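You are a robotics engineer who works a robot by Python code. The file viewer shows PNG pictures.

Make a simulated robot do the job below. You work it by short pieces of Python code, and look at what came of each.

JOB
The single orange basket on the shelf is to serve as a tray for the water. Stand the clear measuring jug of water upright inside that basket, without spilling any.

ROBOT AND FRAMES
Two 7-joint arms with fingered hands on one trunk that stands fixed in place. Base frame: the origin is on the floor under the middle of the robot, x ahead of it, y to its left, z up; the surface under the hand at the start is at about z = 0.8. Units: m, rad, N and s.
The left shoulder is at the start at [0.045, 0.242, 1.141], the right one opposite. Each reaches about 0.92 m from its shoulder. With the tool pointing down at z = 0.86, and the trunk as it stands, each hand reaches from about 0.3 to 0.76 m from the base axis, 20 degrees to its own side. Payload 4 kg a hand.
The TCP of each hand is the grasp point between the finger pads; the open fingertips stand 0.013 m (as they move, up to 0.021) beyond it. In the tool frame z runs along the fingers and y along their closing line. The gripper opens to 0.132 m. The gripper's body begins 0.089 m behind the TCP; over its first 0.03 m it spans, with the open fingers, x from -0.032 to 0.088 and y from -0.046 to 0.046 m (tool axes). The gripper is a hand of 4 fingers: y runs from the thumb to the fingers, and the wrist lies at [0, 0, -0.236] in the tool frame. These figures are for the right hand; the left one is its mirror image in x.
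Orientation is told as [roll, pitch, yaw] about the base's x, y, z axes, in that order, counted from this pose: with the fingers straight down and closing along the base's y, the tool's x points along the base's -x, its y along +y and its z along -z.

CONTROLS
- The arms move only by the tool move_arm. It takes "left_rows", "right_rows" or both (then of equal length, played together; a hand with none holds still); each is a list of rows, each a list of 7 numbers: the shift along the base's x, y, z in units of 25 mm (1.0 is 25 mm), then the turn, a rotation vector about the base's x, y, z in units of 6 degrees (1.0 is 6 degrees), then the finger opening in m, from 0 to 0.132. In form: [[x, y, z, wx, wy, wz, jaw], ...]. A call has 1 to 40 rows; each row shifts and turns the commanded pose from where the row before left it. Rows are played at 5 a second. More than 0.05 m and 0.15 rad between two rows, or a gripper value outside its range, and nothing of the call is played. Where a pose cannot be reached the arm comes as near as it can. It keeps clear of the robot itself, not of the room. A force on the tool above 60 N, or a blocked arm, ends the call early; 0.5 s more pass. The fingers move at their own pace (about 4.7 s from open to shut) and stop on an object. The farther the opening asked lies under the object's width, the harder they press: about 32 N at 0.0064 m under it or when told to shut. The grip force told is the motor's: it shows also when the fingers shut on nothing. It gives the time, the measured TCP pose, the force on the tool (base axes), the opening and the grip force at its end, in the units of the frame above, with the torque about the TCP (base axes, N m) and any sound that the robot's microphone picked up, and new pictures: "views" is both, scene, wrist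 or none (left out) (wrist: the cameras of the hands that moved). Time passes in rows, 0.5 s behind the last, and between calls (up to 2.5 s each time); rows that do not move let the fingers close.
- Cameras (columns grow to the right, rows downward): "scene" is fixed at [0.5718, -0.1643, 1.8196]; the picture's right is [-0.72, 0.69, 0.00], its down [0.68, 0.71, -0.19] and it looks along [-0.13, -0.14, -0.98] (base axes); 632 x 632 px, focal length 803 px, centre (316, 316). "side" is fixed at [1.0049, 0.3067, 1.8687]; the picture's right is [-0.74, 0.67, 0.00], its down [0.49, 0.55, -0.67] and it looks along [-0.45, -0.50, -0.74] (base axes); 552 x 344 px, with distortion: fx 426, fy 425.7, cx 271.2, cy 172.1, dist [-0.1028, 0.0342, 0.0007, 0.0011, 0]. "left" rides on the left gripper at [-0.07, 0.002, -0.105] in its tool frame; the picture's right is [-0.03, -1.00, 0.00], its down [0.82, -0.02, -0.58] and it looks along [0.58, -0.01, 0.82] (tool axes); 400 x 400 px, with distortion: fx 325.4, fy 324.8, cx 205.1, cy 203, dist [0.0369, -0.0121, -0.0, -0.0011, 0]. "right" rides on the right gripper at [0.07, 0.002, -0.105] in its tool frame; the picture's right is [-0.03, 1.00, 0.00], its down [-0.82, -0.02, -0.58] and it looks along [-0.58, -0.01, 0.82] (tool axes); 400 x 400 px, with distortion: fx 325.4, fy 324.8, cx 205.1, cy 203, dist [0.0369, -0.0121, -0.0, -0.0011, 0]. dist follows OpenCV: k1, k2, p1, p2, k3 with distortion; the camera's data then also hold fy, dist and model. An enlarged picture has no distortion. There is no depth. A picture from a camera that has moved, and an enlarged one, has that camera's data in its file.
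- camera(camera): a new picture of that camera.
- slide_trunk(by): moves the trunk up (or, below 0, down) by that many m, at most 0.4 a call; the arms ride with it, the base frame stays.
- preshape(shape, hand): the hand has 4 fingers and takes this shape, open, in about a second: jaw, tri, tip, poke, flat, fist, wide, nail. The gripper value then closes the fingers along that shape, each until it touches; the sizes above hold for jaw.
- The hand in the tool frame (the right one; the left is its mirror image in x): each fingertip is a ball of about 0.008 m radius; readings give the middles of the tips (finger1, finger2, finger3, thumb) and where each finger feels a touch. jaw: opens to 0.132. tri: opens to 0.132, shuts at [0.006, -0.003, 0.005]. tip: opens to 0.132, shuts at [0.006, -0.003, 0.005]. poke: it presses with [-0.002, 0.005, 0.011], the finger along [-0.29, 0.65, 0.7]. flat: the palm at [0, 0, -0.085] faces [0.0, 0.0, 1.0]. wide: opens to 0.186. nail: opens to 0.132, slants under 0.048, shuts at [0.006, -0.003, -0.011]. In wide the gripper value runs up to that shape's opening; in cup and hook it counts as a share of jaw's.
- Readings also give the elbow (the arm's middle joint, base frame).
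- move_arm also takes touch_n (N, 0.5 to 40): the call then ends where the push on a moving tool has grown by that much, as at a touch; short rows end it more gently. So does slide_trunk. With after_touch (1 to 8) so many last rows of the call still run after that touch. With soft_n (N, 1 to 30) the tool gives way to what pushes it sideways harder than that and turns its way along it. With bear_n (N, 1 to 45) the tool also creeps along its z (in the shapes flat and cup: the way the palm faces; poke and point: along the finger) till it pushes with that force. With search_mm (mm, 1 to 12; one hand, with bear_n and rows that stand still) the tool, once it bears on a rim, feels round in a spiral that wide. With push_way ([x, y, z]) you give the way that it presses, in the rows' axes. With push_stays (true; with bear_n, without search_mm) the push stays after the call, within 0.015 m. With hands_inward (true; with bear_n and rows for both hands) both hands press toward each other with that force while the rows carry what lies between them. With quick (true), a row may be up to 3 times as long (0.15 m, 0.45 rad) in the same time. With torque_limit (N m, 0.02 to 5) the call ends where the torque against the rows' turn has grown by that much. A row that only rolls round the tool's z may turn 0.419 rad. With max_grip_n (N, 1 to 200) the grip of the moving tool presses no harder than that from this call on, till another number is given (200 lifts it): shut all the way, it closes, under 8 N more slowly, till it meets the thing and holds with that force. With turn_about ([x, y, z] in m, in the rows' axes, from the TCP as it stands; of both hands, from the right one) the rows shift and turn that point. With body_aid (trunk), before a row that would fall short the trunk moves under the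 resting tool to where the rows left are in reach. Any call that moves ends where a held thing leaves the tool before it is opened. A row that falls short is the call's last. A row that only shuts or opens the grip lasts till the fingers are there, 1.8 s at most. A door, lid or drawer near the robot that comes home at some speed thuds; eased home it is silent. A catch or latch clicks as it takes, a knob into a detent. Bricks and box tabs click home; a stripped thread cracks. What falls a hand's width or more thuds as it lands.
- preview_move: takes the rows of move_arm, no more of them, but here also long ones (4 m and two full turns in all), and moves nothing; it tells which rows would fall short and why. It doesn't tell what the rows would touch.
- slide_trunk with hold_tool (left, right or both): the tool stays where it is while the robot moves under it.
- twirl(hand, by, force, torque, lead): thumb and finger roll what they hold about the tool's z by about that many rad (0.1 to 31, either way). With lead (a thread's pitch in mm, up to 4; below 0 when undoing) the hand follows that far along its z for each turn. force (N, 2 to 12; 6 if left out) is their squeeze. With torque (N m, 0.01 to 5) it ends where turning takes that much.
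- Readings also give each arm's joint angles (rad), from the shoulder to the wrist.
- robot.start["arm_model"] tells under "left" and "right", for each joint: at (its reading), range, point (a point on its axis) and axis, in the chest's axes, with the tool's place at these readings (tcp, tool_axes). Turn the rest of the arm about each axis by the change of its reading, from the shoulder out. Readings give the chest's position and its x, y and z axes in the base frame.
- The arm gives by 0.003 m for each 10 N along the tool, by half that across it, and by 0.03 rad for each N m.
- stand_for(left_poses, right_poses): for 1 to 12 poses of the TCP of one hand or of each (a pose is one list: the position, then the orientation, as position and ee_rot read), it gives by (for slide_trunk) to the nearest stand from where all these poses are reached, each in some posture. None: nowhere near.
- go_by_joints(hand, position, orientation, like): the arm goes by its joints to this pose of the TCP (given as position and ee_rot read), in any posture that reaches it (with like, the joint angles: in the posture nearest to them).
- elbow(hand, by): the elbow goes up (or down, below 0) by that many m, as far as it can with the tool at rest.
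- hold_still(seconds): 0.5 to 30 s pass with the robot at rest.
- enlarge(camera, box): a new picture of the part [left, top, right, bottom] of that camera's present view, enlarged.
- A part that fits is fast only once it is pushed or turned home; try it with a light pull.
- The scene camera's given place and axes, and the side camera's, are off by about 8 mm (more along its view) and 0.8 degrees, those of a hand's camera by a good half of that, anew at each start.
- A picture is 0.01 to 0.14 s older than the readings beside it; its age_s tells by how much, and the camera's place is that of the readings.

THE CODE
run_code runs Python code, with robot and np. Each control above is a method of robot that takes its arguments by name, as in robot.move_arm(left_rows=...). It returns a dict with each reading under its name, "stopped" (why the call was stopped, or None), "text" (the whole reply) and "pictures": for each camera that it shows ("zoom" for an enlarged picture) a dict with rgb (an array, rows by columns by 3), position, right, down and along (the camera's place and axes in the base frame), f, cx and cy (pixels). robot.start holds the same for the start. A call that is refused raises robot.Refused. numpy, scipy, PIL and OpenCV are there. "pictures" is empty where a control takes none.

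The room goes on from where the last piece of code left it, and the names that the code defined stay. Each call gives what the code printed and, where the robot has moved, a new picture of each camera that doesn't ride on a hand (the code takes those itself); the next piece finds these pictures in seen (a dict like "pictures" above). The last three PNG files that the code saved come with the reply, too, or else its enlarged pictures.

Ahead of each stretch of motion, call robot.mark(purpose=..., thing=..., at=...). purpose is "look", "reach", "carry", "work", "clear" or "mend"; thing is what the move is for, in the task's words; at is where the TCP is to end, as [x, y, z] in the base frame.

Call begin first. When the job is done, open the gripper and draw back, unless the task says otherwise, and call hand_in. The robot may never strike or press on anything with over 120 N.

Request:
begin()

```text
The code runs in /workdir/runs/start0.
t: 0.0
left_position: [0.4679, -0.0567, 1.1987]
left_ee_rot: [0.001, -0.001, -0.001]
left_contact_force: [-0.3, 0.0, -0.3]
left_wrist_torque: [-0.01, 0.01, 0.01]
left_opening: 0.1318
left_grip_force: 0.1
left_shape: jaw
left_fingertips: [[-0.0177, 0.074, 0.0051], [0.0182, 0.0731, 0.0046], [0.0184, -0.0739, 0.0055], [-0.018, -0.0742, 0.0055]]
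left_joint angles: [2.073, 0.016, -1.241, 1.201, -1.281, 2.011, -0.251]
left_elbow: [0.368, 0.218, 1.2919]
right_position: [0.3245, -0.4464, 1.097]
right_ee_rot: [0.0, 0.001, 0.003]
right_contact_force: [-0.6, 0.2, 0.1]
right_wrist_torque: [0.02, 0.0, -0.04]
right_opening: 0.132
right_grip_force: 0.1
right_shape: jaw
right_fingertips: [[0.0184, 0.0736, 0.0054], [-0.0181, 0.0731, 0.0046], [-0.0184, -0.0737, 0.005], [0.0174, -0.0741, 0.0052]]
right_joint angles: [0.429, 2.176, -0.12, 2.086, -0.948, 1.508, 1.923]
right_elbow: [0.009, -0.5349, 1.3405]
trunk travel left (down, up): [-0.368, 0.387]
chest position: [0.0256, -0.0001, 1.1402]
chest axes: [[0.9953, 0.0002, -0.0971], [-0.0002, 1.0, 0.0001], [0.0971, 0.0, 0.9953]]
at 0 s; pictures: scene, side
```

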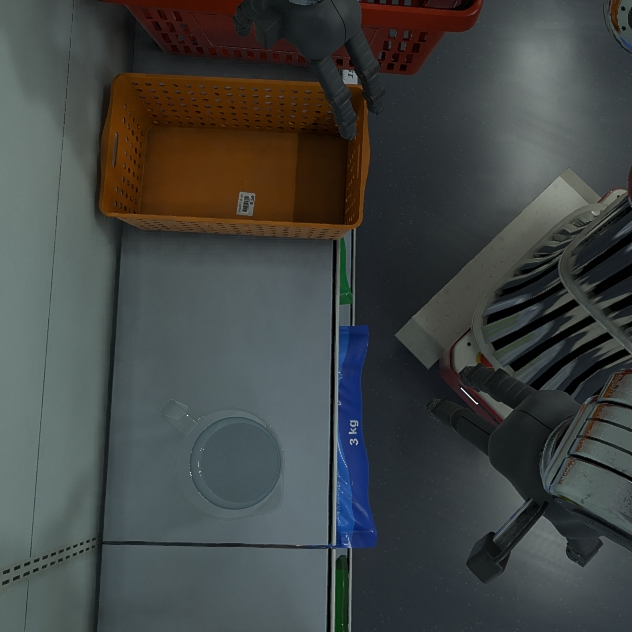

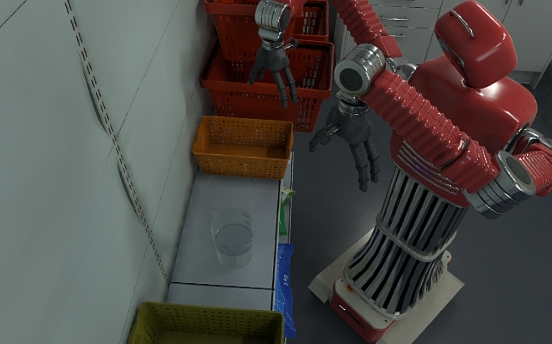

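```python
from PIL import Image
print(robot.start.keys())
for k,p in robot.start['pictures'].items(): print(k,{a:b for a,b in p.items() if a!='rgb'})
Z={}
def zoom(name,cam,box):
    r=robot.enlarge(camera=cam,box=box)
    p=r['pictures']['zoom']; Z[name]=p
    Image.fromarray(p['rgb']).save(name+'.png')
    print(name,p['rgb'].shape,{a:b for a,b in p.items() if a!='rgb'})
zoom('sj','scene',[140,380,310,550])
zoom('dj','side',[190,195,275,280])
zoom('db','side',[180,90,310,220])
```

```text
dict_keys(['stopped', 'text', 't', 'left_position', 'left_ee_rot', 'left_contact_force', 'left_wrist_torque', 'left_opening', 'left_grip_force', 'left_shape', 'left_fingertips', 'left_joint angles', 'left_elbow', 'right_position', 'right_ee_rot', 'right_contact_force', 'right_wrist_torque', 'right_opening', 'right_grip_force', 'right_shape', 'right_fingertips', 'right_joint angles', 'right_elbow', 'trunk travel left (down, up)', 'chest position', 'chest axes', 'pictures', 'arm_model'])
scene {'position': array([ 0.5718, -0.1643,  1.8196]), 'right': array([-0.7191,  0.6949,  0.    ]), 'down': array([ 0.6822,  0.7059, -0.1903]), 'along': array([-0.1322, -0.1368, -0.9817]), 'f': 803.1, 'cx': 316.0, 'cy': 316.0, 'age_s': 0.132}
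right {'position': array([ 0.2557, -0.4453,  1.2024]), 'right': array([0.0232, 0.9997, 0.0011]), 'down': array([ 0.8169, -0.0195,  0.5765]), 'along': array([ 0.5763, -0.0125, -0.8171]), 'f': 325.4, 'cx': 205.1, 'cy': 203.0, 'fy': 324.8, 'dist': array([ 0.0369, -0.0121, -0.    , -0.0011,  0.    ]), 'model': 'radial', 'age_s': 0.102}
left {'position': array([ 0.5376, -0.0554,  1.303 ]), 'right': array([ 2.490e-02, -9.997e-01,  3.000e-04]), 'down': array([-0.8157, -0.0201,  0.578 ]), 'along': array([-0.5778, -0.0147, -0.816 ]), 'f': 325.4, 'cx': 205.1, 'cy': 203.0, 'fy': 324.8, 'dist': array([ 0.0369, -0.0121, -0.    , -0.0011,  0.    ]), 'model': 'radial', 'age_s': 0.126}
side {'position': array([1.0049, 0.3067, 1.8687]), 'right': array([-0.7449,  0.6671,  0.    ]), 'down': array([ 0.4947,  0.5524, -0.6709]), 'along': array([-0.4476, -0.4998, -0.7415]), 'f': 426.0, 'cx': 271.2, 'cy': 172.1, 'fy': 425.7, 'dist': array([-0.1028,  0.0342,  0.0007,  0.0011,  0.    ]), 'model': 'radial', 'age_s': 0.129}
sj (632, 632, 3) {'position': array([ 0.5718, -0.1643,  1.8196]), 'right': array([-0.7191,  0.6949,  0.    ]), 'down': array([ 0.6822,  0.7059, -0.1903]), 'along': array([-0.1322, -0.1368, -0.9817]), 'f': 2985.8, 'cx': 654.3, 'cy': -237.9, 'age_s': 0.132}
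dj (347, 552, 3) {'position': array([1.0049, 0.3067, 1.8687]), 'right': array([-0.7449,  0.6671,  0.    ]), 'down': array([ 0.4947,  0.5524, -0.6709]), 'along': array([-0.4476, -0.4998, -0.7415]), 'f': 1714.1, 'cx': 433.4, 'cy': -92.3, 'age_s': 0.129}
db (347, 552, 3) {'position': array([1.0049, 0.3067, 1.8687]), 'right': array([-0.7449,  0.6671,  0.    ]), 'down': array([ 0.4947,  0.5524, -0.6709]), 'along': array([-0.4476, -0.4998, -0.7415]), 'f': 1125.5, 'cx': 346.1, 'cy': 219.1, 'age_s': 0.129}
at 0 s; pictures: sj.png, dj.png, db.png
```

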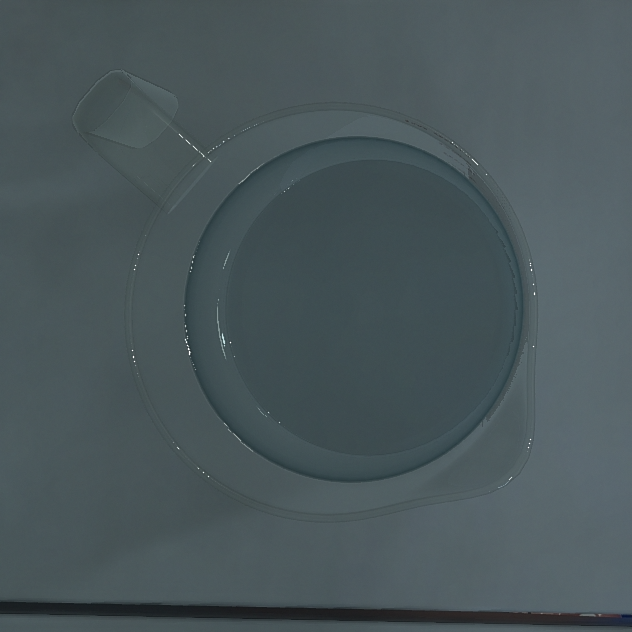

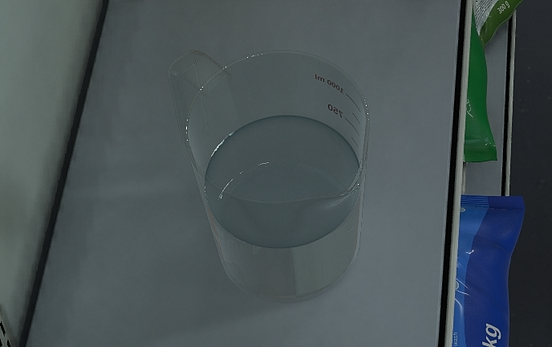

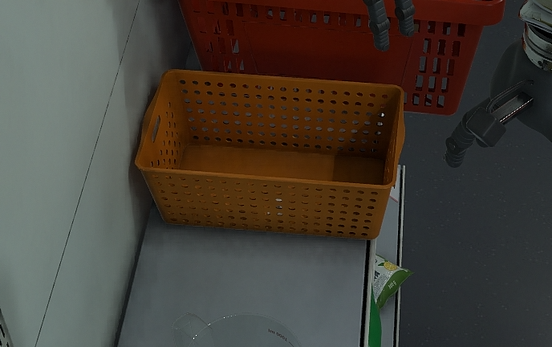

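```python
import cv2
def enh(rgb,s=2,g=None):
    a=rgb.astype(float); lo,hi=np.percentile(a,0.5),np.percentile(a,99.5)
    a=np.clip((a-lo)/(hi-lo),0,1)*255
    return cv2.resize(a.astype(np.uint8),None,fx=s,fy=s,interpolation=cv2.INTER_CUBIC)
P=robot.start['pictures']
Image.fromarray(np.hstack([enh(P['left']['rgb']),enh(P['right']['rgb'])])).save('w.png')
zoom('sb','scene',[85,10,385,310])
zoom('dj2','side',[195,202,270,274])
Image.fromarray(enh(Z['dj2']['rgb'][:,100:440],3)).save('dj2.png')
```

```text
sb (632, 632, 3) {'position': array([ 0.5718, -0.1643,  1.8196]), 'right': array([-0.7191,  0.6949,  0.    ]), 'down': array([ 0.6822,  0.7059, -0.1903]), 'along': array([-0.1322, -0.1368, -0.9817]), 'f': 1691.9, 'cx': 486.6, 'cy': 644.6, 'age_s': 0.132}
dj2 (347, 552, 3) {'position': array([1.0049, 0.3067, 1.8687]), 'right': array([-0.7449,  0.6671,  0.    ]), 'down': array([ 0.4947,  0.5524, -0.6709]), 'along': array([-0.4476, -0.4998, -0.7415]), 'f': 2023.8, 'cx': 461.5, 'cy': -142.1, 'age_s': 0.129}
at 0 s; pictures: w.png, sb.png, dj2.png
```

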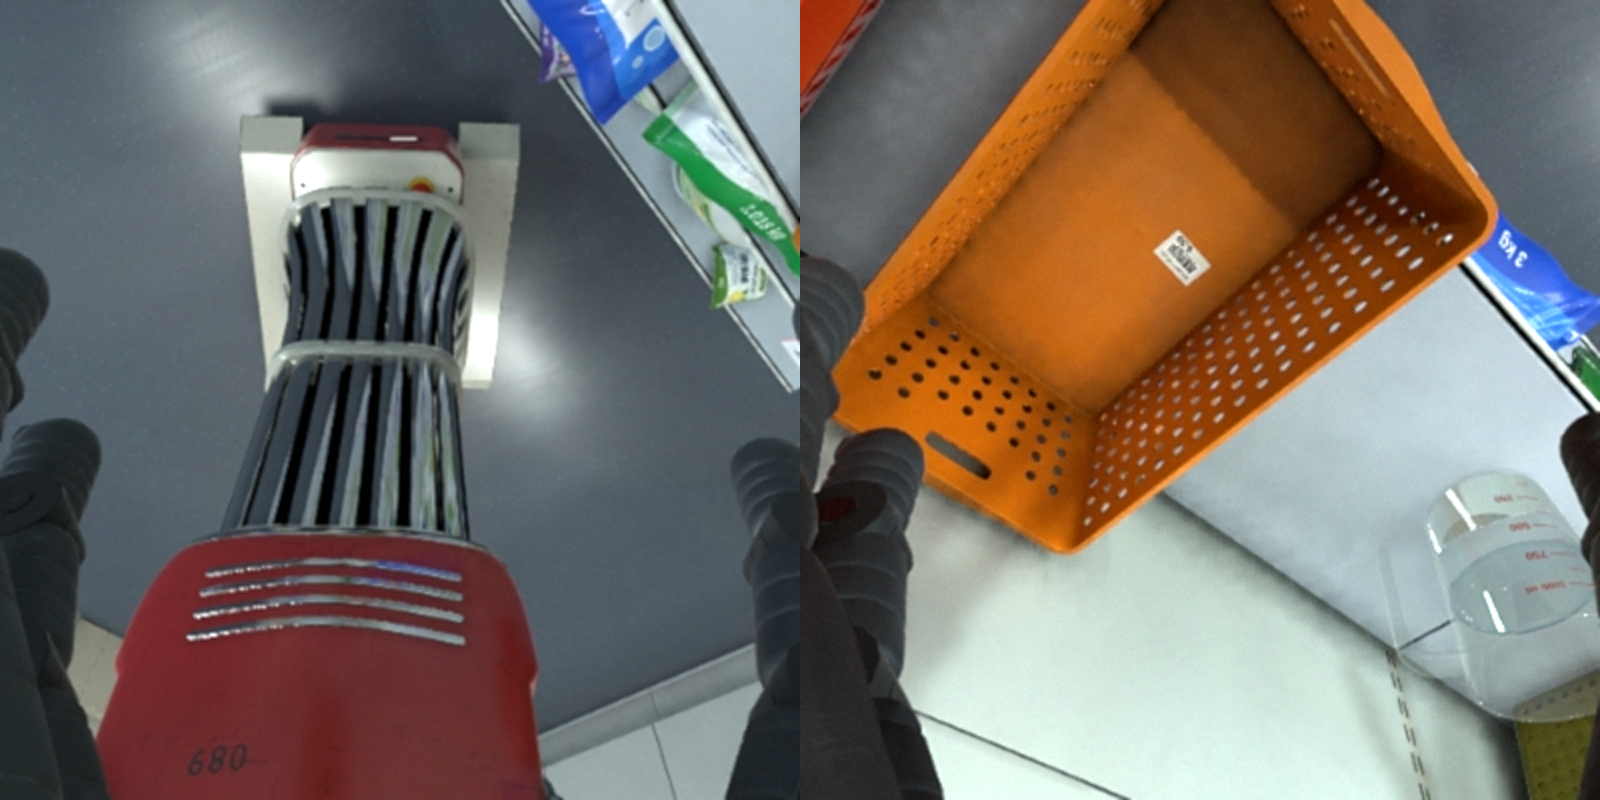

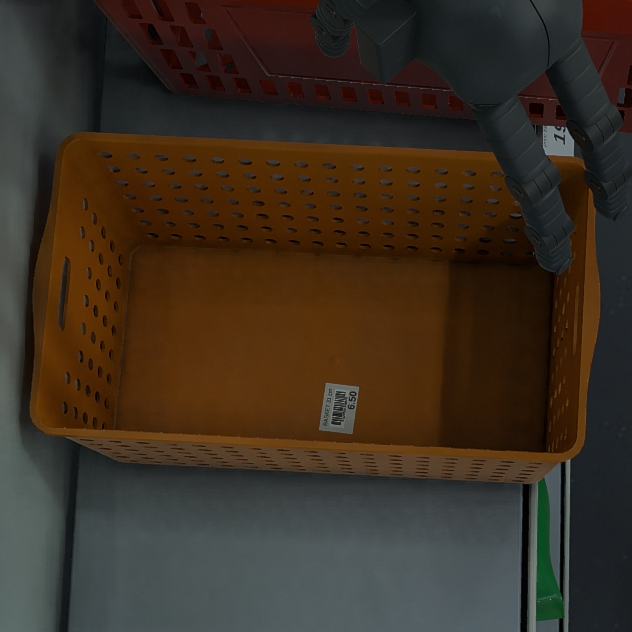

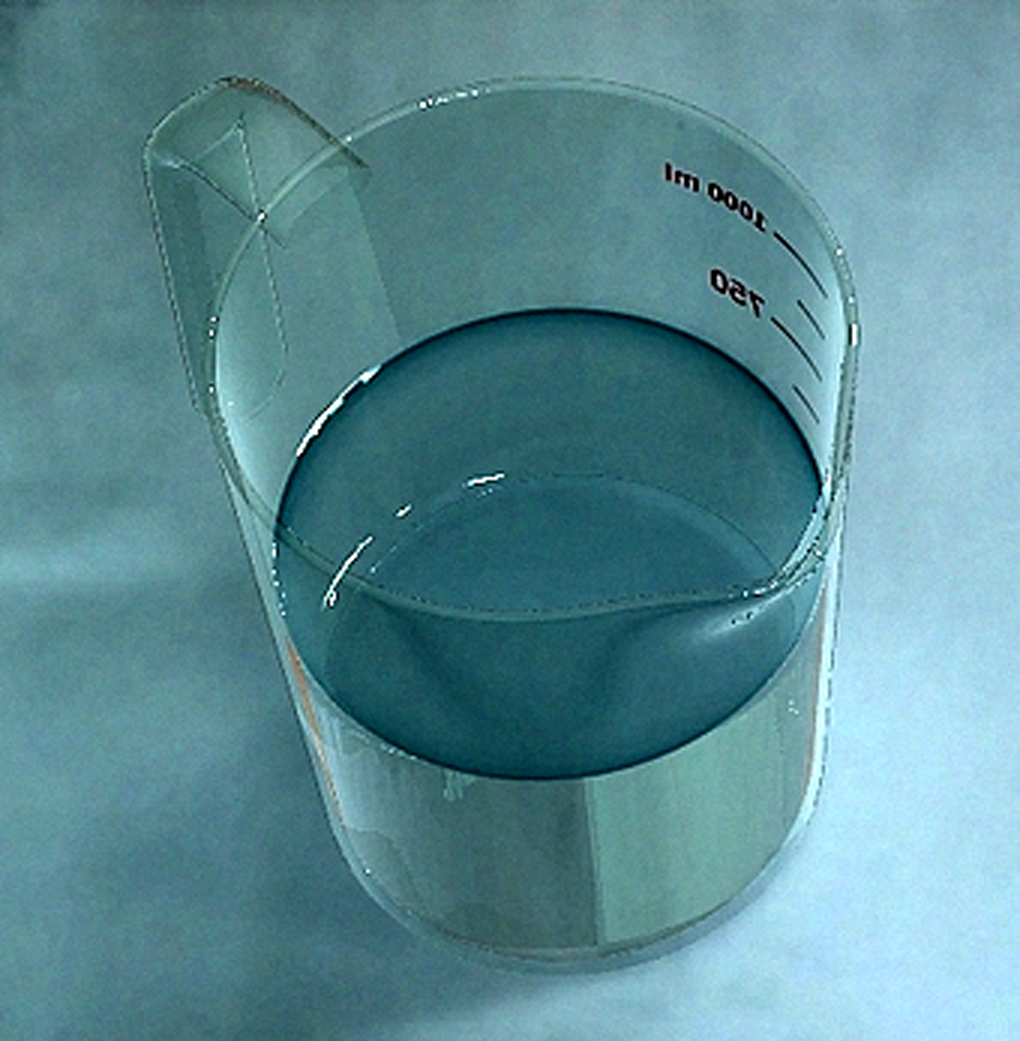

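```python
from scipy.optimize import least_squares
from scipy.spatial.transform import Rotation as Rot
def ray(p,u,v):
    if 'dist' in p:
        K=np.array([[p['f'],0,p['cx']],[0,p['fy'],p['cy']],[0,0,1]])
        x,y=cv2.undistortPoints(np.array([[[u,v]]],float),K,np.array(p['dist']))[0,0]
    else: x,y=(u-p['cx'])/p['f'],(v-p['cy'])/p['f']
    d=np.array(p['along'])+x*np.array(p['right'])+y*np.array(p['down'])
    return np.array(p['position']),d/np.linalg.norm(d)
def proj(p,X):
    X=np.atleast_2d(X)-p['position']
    c=np.stack([X@p['right'],X@p['down'],X@p['along']],1)
    if 'dist' in p:
        K=np.array([[p['f'],0,p['cx']],[0,p['fy'],p['cy']],[0,0,1]])
        return cv2.projectPoints(c,np.zeros(3),np.zeros(3),K,np.array(p['dist']))[0][:,0]
    return np.stack([p['cx']+p['f']*c[:,0]/c[:,2],p['cy']+p['f']*c[:,1]/c[:,2]],1)
def tri(*obs):
    A=np.zeros((3,3));b=np.zeros(3);R=[]
    for p,u,v in obs:
        o,d=ray(p,u,v);M=np.eye(3)-np.outer(d,d);A+=M;b+=M@o;R.append((o,M))
    X=np.linalg.solve(A,b)
    return X.round(4),[round(float(np.linalg.norm(M@(X-o))),4) for o,M in R]
def onz(p,u,v,z):
    o,d=ray(p,u,v);return o+d*(z-o[2])/d[2]
R_=P['right']
print('rim wall-near',tri((Z['sb'],36,428),(Z['db'],137,166),(R_,(1068-800)/2,553/2)))
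print('rim aisle-near',tri((Z['sb'],580,455),(Z['db'],391,188),(R_,(1497-800)/2,218/2)))
print('rim wall-far',tri((Z['sb'],66,137),(Z['db'],166,71)))
print('rim aisle-far',tri((Z['sb'],590,163),(Z['db'],402,87)))
print('floor wall-far',tri((Z['sb'],133,247),(Z['db'],185,146),(R_,(928-800)/2,293/2)))
print('label',tri((Z['sb'],339,408),(R_,(1182-800)/2,257/2)))
print('spout',tri((Z['sj'],518,478),(Z['dj2'],100+785/3,592/3)))
print('water c',tri((Z['sj'],354,309),(Z['dj2'],100+551/3,543/3)))
zoom('rj','right',[280,220,400,380])
Image.fromarray(enh(Z['rj']['rgb'],2)).save('rj.png')
Image.fromarray(enh(Z['sj']['rgb'],2)).save('sj2.png')
```

```text
rim wall-near (array([ 0.556 , -0.5457,  0.9302]), [0.0104, 0.0113, 0.0073])
rim aisle-near (array([ 0.3527, -0.3288,  0.9276]), [0.0112, 0.0115, 0.0038])
rim wall-far (array([ 0.4215, -0.6848,  0.908 ]), [0.0082, 0.0082])
rim aisle-far (array([ 0.2141, -0.4582,  0.9099]), [0.007, 0.007])
floor wall-far (array([ 0.4328, -0.6388,  0.8178]), [0.0133, 0.0114, 0.009])
label (array([ 0.4029, -0.4657,  0.8439]), [0.0012, 0.0012])
spout (array([ 0.6357, -0.1707,  0.9279]), [0.0108, 0.0108])
water c (array([ 0.6398, -0.2431,  0.8649]), [0.0091, 0.0091])
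rj (400, 400, 3) {'position': array([ 0.2557, -0.4453,  1.2024]), 'right': array([0.0232, 0.9997, 0.0011]), 'down': array([ 0.8169, -0.0195,  0.5765]), 'along': array([ 0.5763, -0.0125, -0.8171]), 'f': 820.7, 'cx': -110.4, 'cy': -42.7, 'age_s': 0.102}
at 0 s; pictures: rj.png, sj2.png
```

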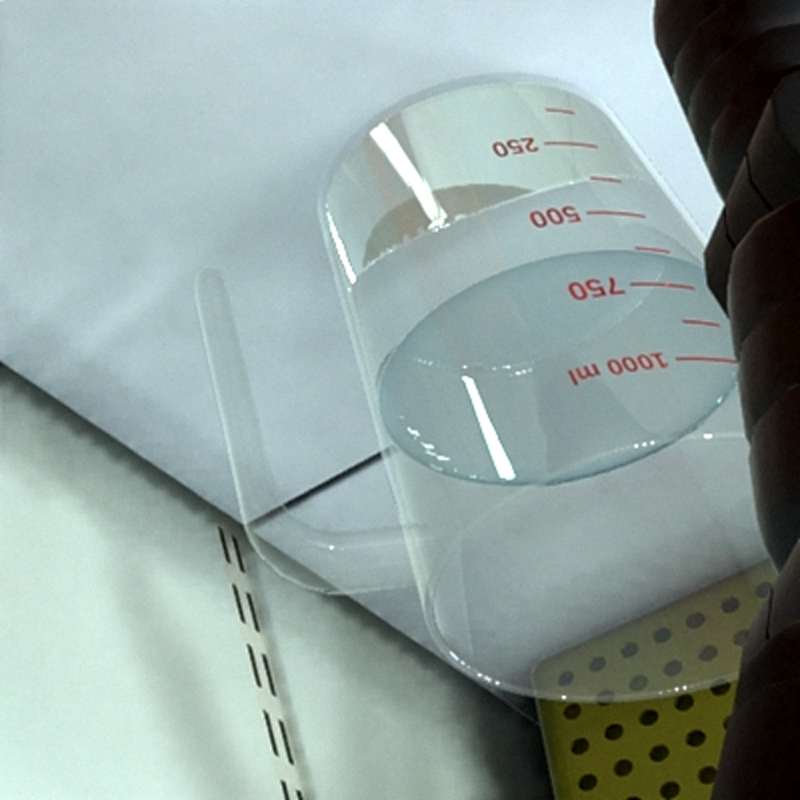

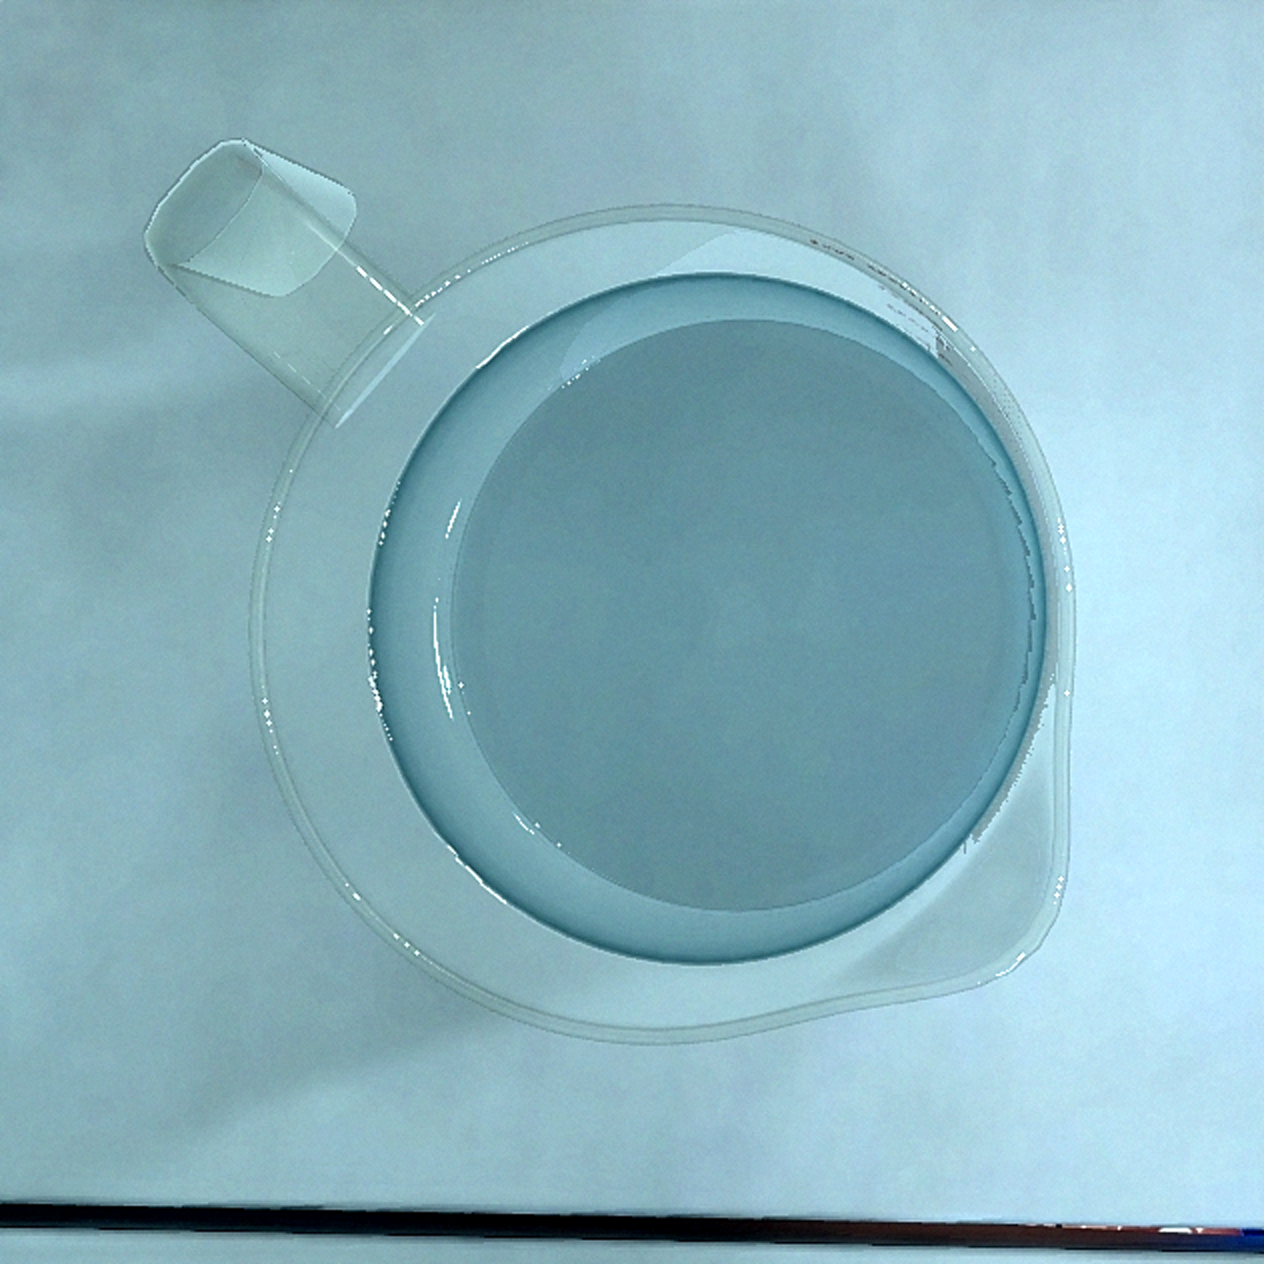

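```python
R0=np.diag([-1.,1,-1])
def Rm(e): return Rot.from_euler('xyz',e).as_matrix()@R0
def tips(r,h): return np.array(r[h+'_position'])+np.array(r[h+'_fingertips'])@Rm(r[h+'_ee_rot']).T
S=robot.start
TL,TR=tips(S,'left'),tips(S,'right')
print(TL,TR)
def zq(name,cam,box):
    Z[name]=robot.enlarge(camera=cam,box=box)['pictures']['zoom']; return Z[name]
def draw(p,pts,s=1,r=0.008):
    im=enh(p['rgb'],s).copy()
    for i,X in enumerate(pts):
        u=proj(p,X)[0]; d=(X-p['position'])@p['along']
        c=tuple(int(round((a+.5)*s-.5)) for a in u)
        cv2.circle(im,c,max(1,int(r*p['f']/d*s)),(255,255,0),1);cv2.putText(im,str(i),(c[0]+8,c[1]+18),0,.5,(255,255,0))
    return im
a=draw(zq('s_tr','scene',[280,40,400,160]),TR); b=draw(zq('s_tl','scene',[410,340,530,460]),TL)
Image.fromarray(np.hstack([a,b])).save('a.png')
a=draw(zq('d_tr','side',[230,50,326,110]),TR,2); b=draw(zq('d_tl','side',[290,130,402,200]),TL,2)
Image.fromarray(np.vstack([a,b])).save('b.png')
```

```text
[[ 0.48567901  0.01728732  1.19369171]
 [ 0.44977765  0.01642272  1.1941549 ]
 [ 0.4494317  -0.13057603  1.19310771]
 [ 0.48583136 -0.13091243  1.19314381]] [[ 0.30587389 -0.37285555  1.0916184 ]
 [ 0.34237601 -0.37324604  1.0923819 ]
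 [ 0.34311601 -0.52004448  1.0919816 ]
 [ 0.30731719 -0.52055188  1.0918174 ]]
at 0 s; pictures: a.png, b.png
```

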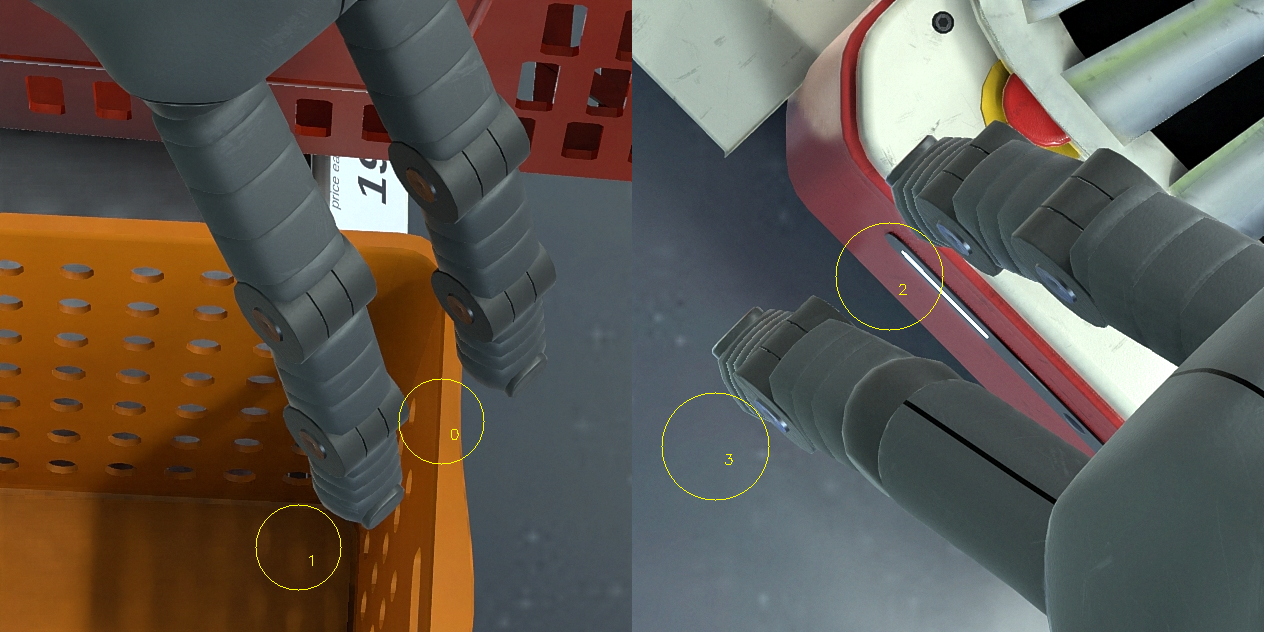

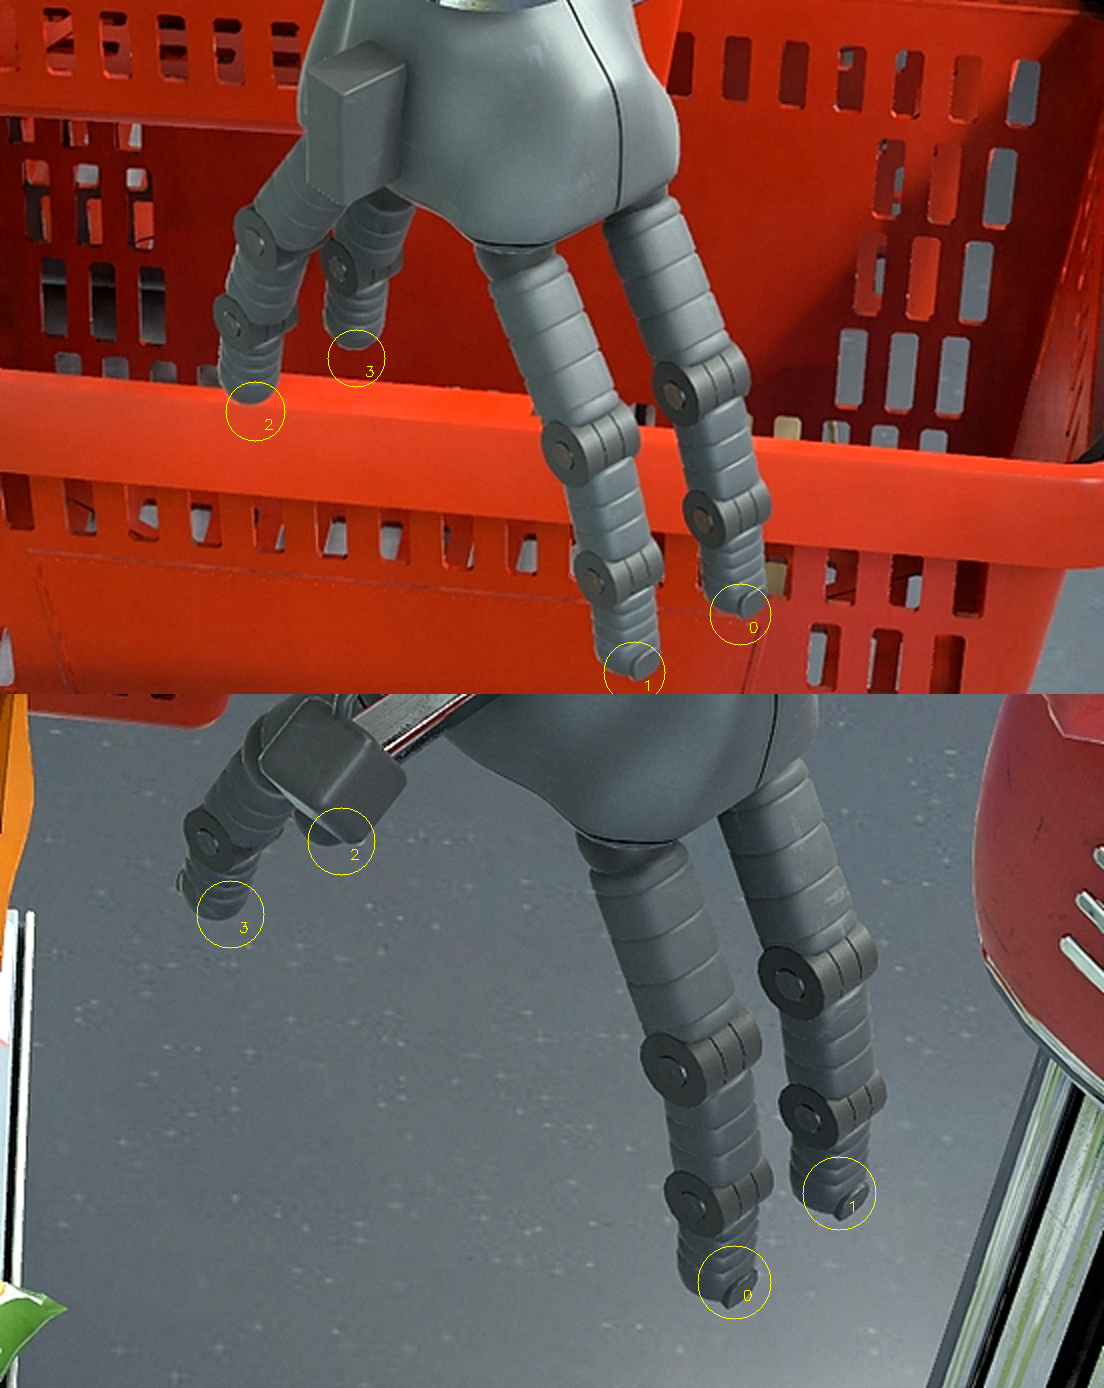

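```python
a=enh(zq('r1','right',[150,90,230,170])['rgb'],2); b=enh(zq('r2','right',[40,170,170,300])['rgb'],2)
c=enh(zq('r3','right',[270,70,400,200])['rgb'],2); d=draw(P['right'],TR,2)
Image.fromarray(np.vstack([np.hstack([a,b]),np.hstack([c,d])])).save('a.png')
a=enh(zq('s1','scene',[90,115,200,225])['rgb'],1); b=enh(zq('s2','scene',[220,180,270,230])['rgb'],1)
c=enh(zq('s3','scene',[60,500,160,600])['rgb'],1); d=enh(zq('s4','scene',[280,410,430,560])['rgb'],1)
Image.fromarray(np.vstack([np.hstack([a,b]),np.hstack([c,d])])).save('b.png')
a=enh(zq('d1','side',[150,230,310,330])['rgb'],2); b=enh(zq('d2','side',[185,110,305,185])['rgb'],2)
Image.fromarray(np.vstack([a,b])).save('c.png')
```

```text
at 0 s; pictures: a.png, b.png, c.png
```

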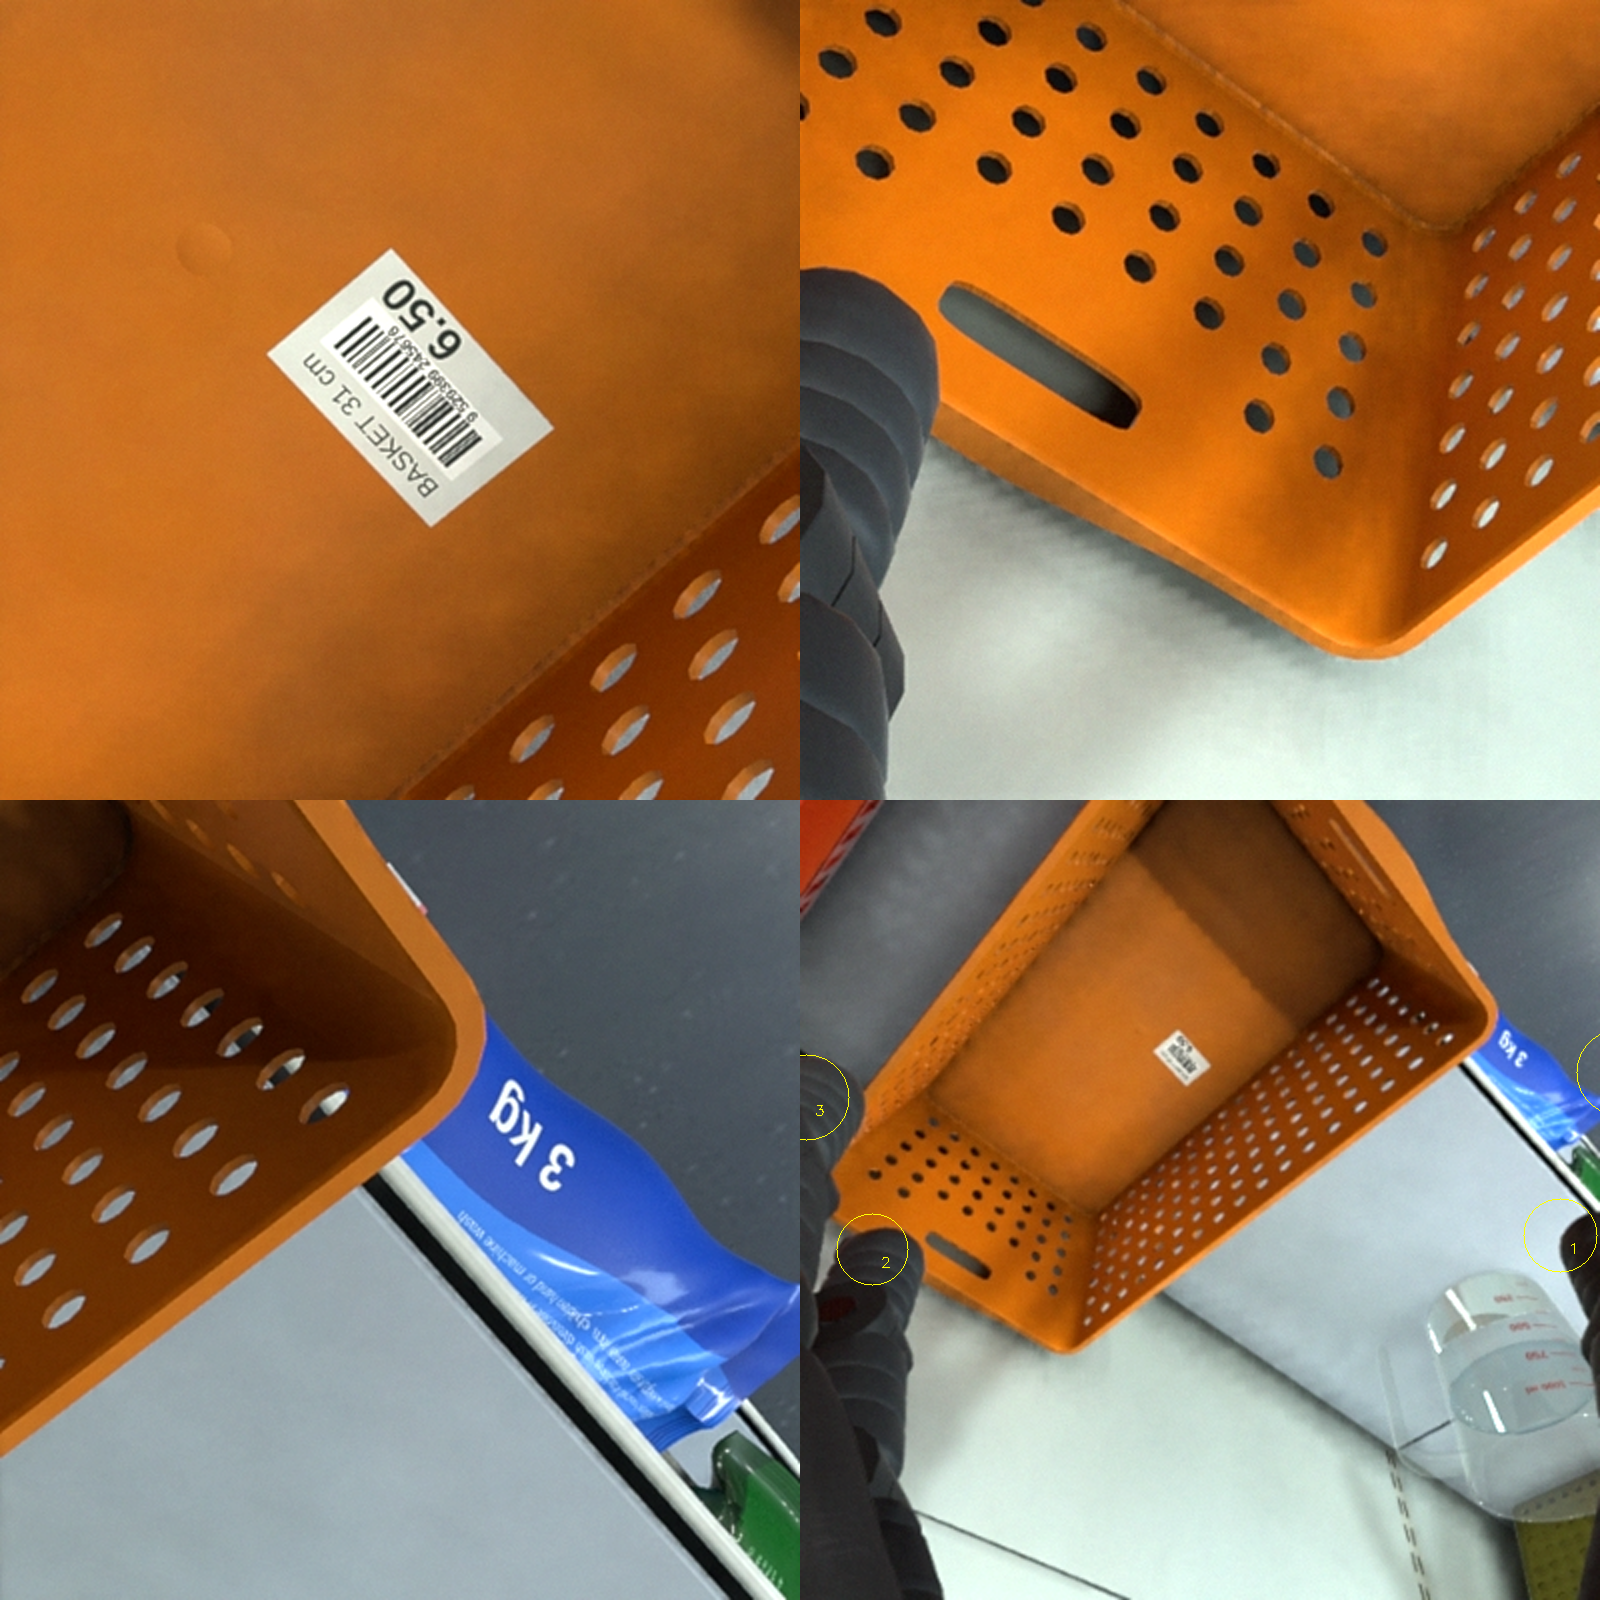

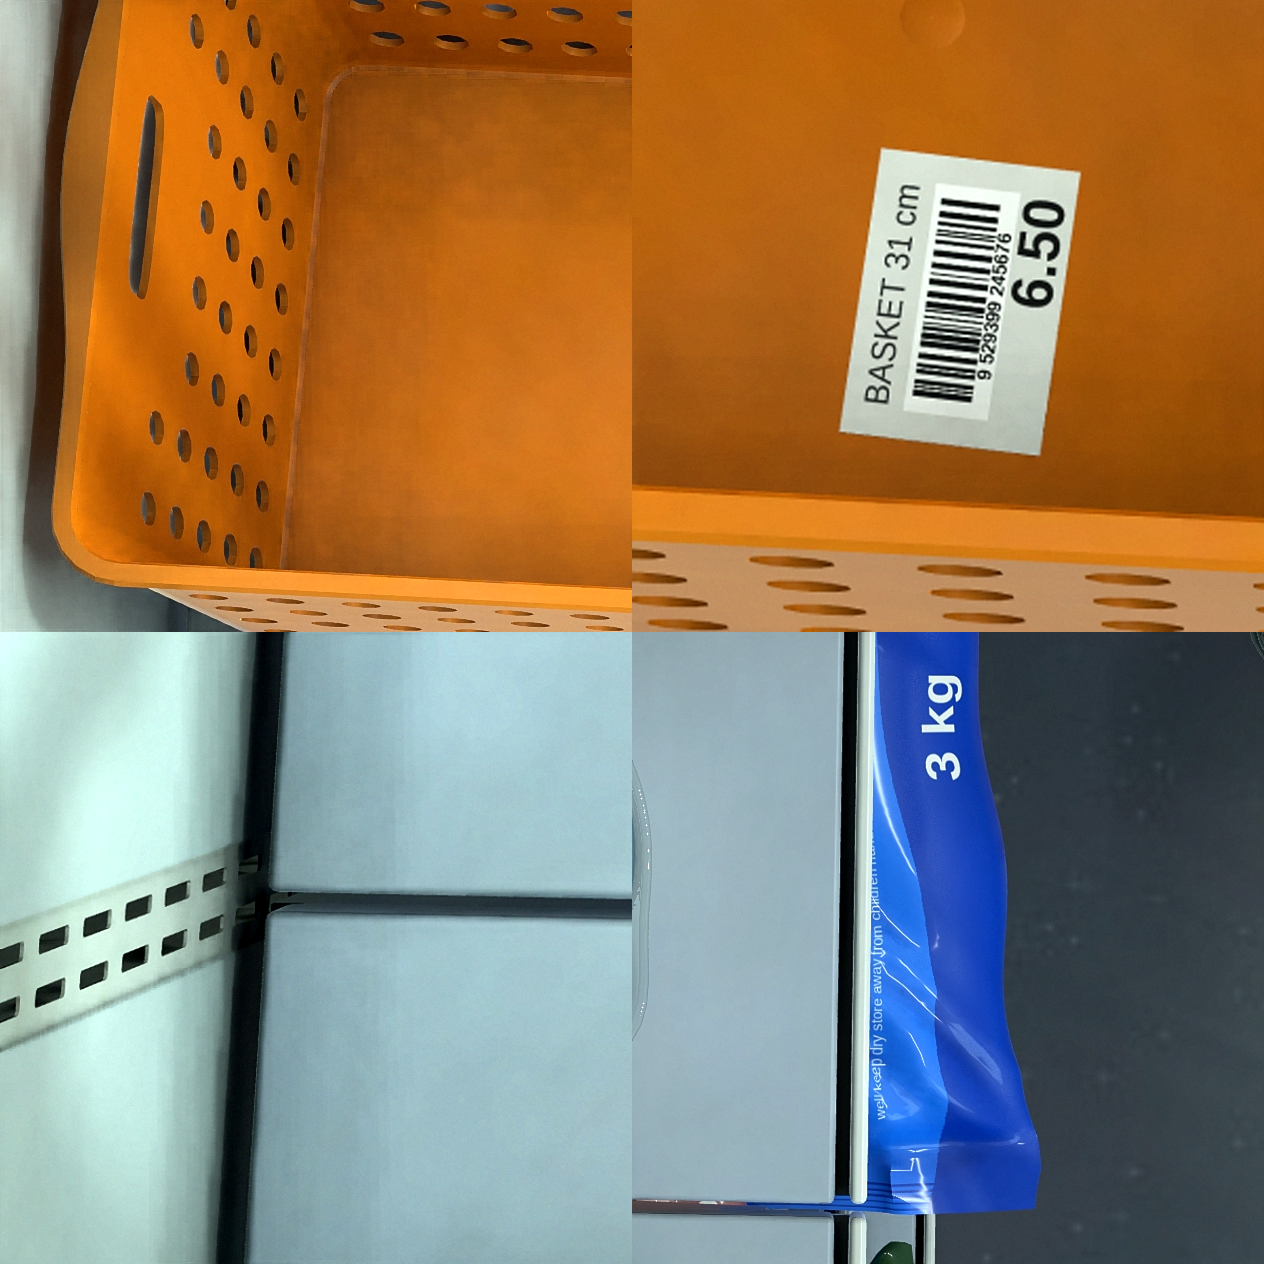

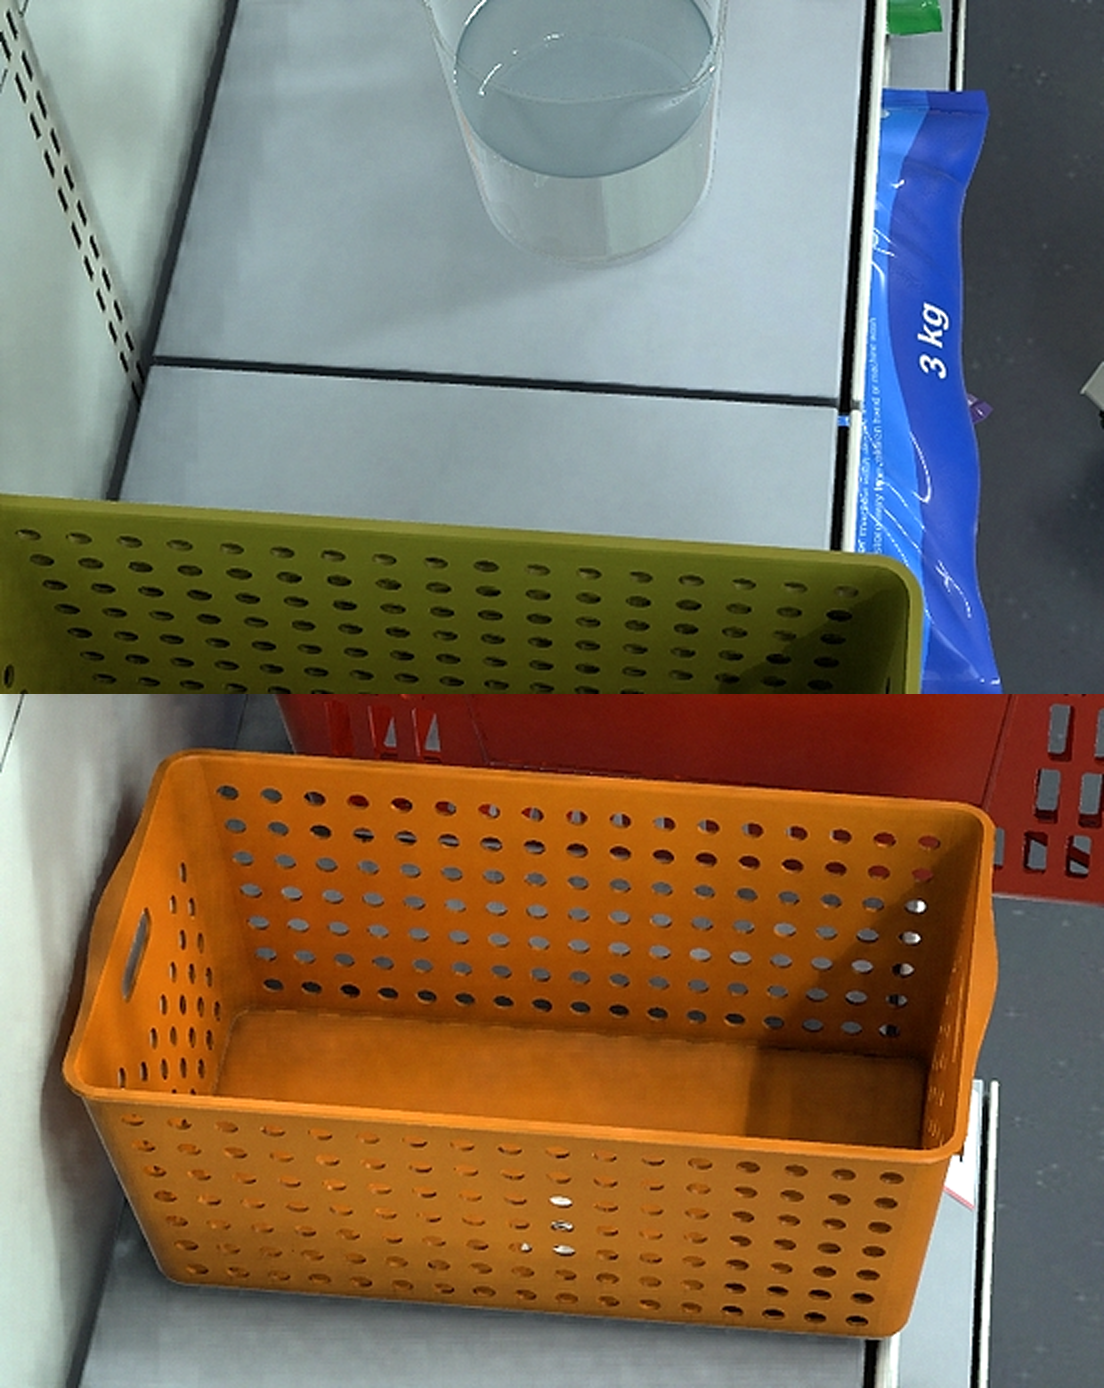

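```python
def camof(n): return {'s':'scene','d':'side','r':'right'}[n[0]]
known=[('s_tr',500,350,TR[0]),('s_tr',356,483,TR[1]),('s_tl',308,190,TL[2]),('s_tl',133,360,TL[3]),
('d_tr',734/2,587/2,TR[0]),('d_tr',626/2,645/2,TR[1]),('d_tr',125,187,TR[2]),('d_tr',355/2,321/2,TR[3]),
('d_tl',717/2,570/2,TL[0]),('d_tl',414,242,TL[1]),('d_tl',217/2,96,TL[3])]
F={'lab1':[('r1',267/2,353/2),('s2',881-632,148)],'lab2':[('r1',391/2,248/2),('s2',1081-632,172)],
'lab3':[('r1',554/2,428/2),('s2',1040-632,456)],'lab4':[('r1',431/2,527/2),('s2',839-632,432)],
'dot':[('r1',204/2,249/2),('s2',933-632,17)],
'slot':[('r2',(1041-800)/2,355/2),('s1',146,197),('d2',138/2,(953-694)/2)],
'hole_e':[('r2',(1328-800)/2,461/2),('s1',149,508),('d2',122/2,(1077-694)/2)],
'three':[('r3',556/2,(1169-800)/2),('s4',943-632,765-632),('d1',933/2,365/2)],
'seam_w':[('s3',270,901-632),('d1',152/2,361/2),('rj',248/2,525/2)],
'seam_f':[('s4',834-632,1208-632),('d1',838/2,403/2)],
'fl_wf':[('s1',338,76),('d2',241/2,(1012-694)/2)],
'hole_b1':[('s1',387,38),('d2',273/2,(985-694)/2)],
'hole_t1':[('sb',104,154),('d2',227/2,(792-694)/2)],
'rim_wn':[('s1',70,568),('d2',68/2,(1085-694)/2),('r2',(1368-800)/2,658/2)],
'rim_an':[('sb',579,454),('d2',955/2,(1153-694)/2),('r3',484/2,(1050-800)/2)],
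'water':[('sj',354,309),('dj2',100+551/3,543/3),('rj',562/2,367/2)],
'ml':[('dj2',100+668/3,172/3),('rj',572/2,377/2),('sj',812/2,241/2)],
}
cams=['scene','side','right']
def corr(p,c):
    q=dict(p);Rr=Rot.from_rotvec(c[3:]).as_matrix()
    q['position']=p['position']+c[:3]
    for k in('right','down','along'):q[k]=Rr@p[k]
    return q
names=list(F)
X0=np.array([tri(*[(Z[n],u,v) for n,u,v in F[k]])[0] for k in names])
def res(x):
    C={c:x[6*i:6*i+6] for i,c in enumerate(cams)};X=x[18:].reshape(-1,3);r=[]
    for c in cams:
        s=.55 if c=='right' else 1
        r+=list(C[c][:3]/(.006*s))+list(C[c][3:]/(.010*s))
    for n,u,v,Y in known:
        p=corr(Z[n],C[camof(n)]);r+=list((proj(p,Y)[0]-[u,v])/p['f']/.002)
    for k,Y in zip(names,X):
        for n,u,v in F[k]:
            p=corr(Z[n],C[camof(n)]);sg=.003 if k[:3] in('rim','wat') else .001
            r+=list((proj(p,Y)[0]-[u,v])/p['f']/(sg*(1.5 if n[0]=='r' else 1)))
    return np.array(r)
sol=least_squares(res,np.r_[np.zeros(18),X0.ravel()])
C={c:sol.x[6*i:6*i+6] for i,c in enumerate(cams)}
np.set_printoptions(precision=4,suppress=True,linewidth=150)
print(C);print(sol.fun.round(1))
XX=dict(zip(names,sol.x[18:].reshape(-1,3)))
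for k in XX:print(k,XX[k])
def Zc(n): return corr(Z[n],C[camof(n)])
```

```text
{'scene': array([ 0.0066, -0.0009,  0.0076,  0.0068, -0.0141,  0.0014]), 'side': array([-0.0036,  0.0012, -0.0036,  0.0089,  0.0023,  0.0086]), 'right': array([ 0.0019, -0.0029, -0.0012, -0.0079,  0.0023, -0.0042])}
[ 1.1 -0.2  1.3  0.7 -1.4  0.1 -0.6  0.2 -0.6  0.9  0.2  0.9  0.6 -0.9 -0.4 -1.4  0.4 -0.8 -0.8  0.2 -0.6 -0.6 -0.1  0.3  0.2 -0.   0.3 -0.3  0.4
 -0.4  0.3  0.1 -0.1  0.1  0.2  0.2 -0.3 -0.1  0.3  0.5  0.  -0.  -0.1 -0.   0.1 -0.  -0.1 -0.1  0.1 -0.  -0.1 -0.1  0.  -0.  -0.1 -0.   0.1 -0.
 -0.1 -0.   0.4 -0.6 -0.6  0.8 -0.4 -1.8 -0.5  1.3  1.7 -2.4 -0.4  3.8 -0.  -0.3 -0.1  0.6 -0.1 -0.4  0.4  0.6 -0.2 -0.5 -0.3 -0.1 -0.1  0.   0.1
  0.   0.1  0.  -0.1 -0.  -0.1 -0.   0.2  0.   0.   0.  -0.1 -0.  -0.4 -0.  -0.  -0.4  0.3 -0.2 -0.4  0.3  0.3 -0.4  0.  -0.1  0.2  0.2  0.2 -0.1
 -0.2  0.1  0.1 -0.7 -0.2 -0.2  0.   0.7]
lab1 [ 0.4128 -0.491   0.8084]
lab2 [ 0.3995 -0.4745  0.8085]
lab3 [ 0.4237 -0.455   0.8083]
lab4 [ 0.437  -0.4714  0.8084]
dot [ 0.399  -0.4977  0.8086]
slot [ 0.5008 -0.6061  0.9007]
hole_e [ 0.5416 -0.5599  0.889 ]
three [ 0.5233 -0.1487  0.5772]
seam_w [ 0.8429 -0.2787  0.8006]
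seam_f [ 0.6457 -0.0824  0.7989]
fl_wf [ 0.4383 -0.6462  0.7979]
hole_b1 [ 0.4253 -0.6406  0.8083]
hole_t1 [ 0.4249 -0.6572  0.8961]
rim_wn [ 0.5664 -0.5487  0.9196]
rim_an [ 0.3593 -0.3274  0.9192]
water [ 0.6525 -0.2302  0.8794]
ml [ 0.6002 -0.2572  0.9248]
at 0 s; pictures: none, as the robot has not moved
```

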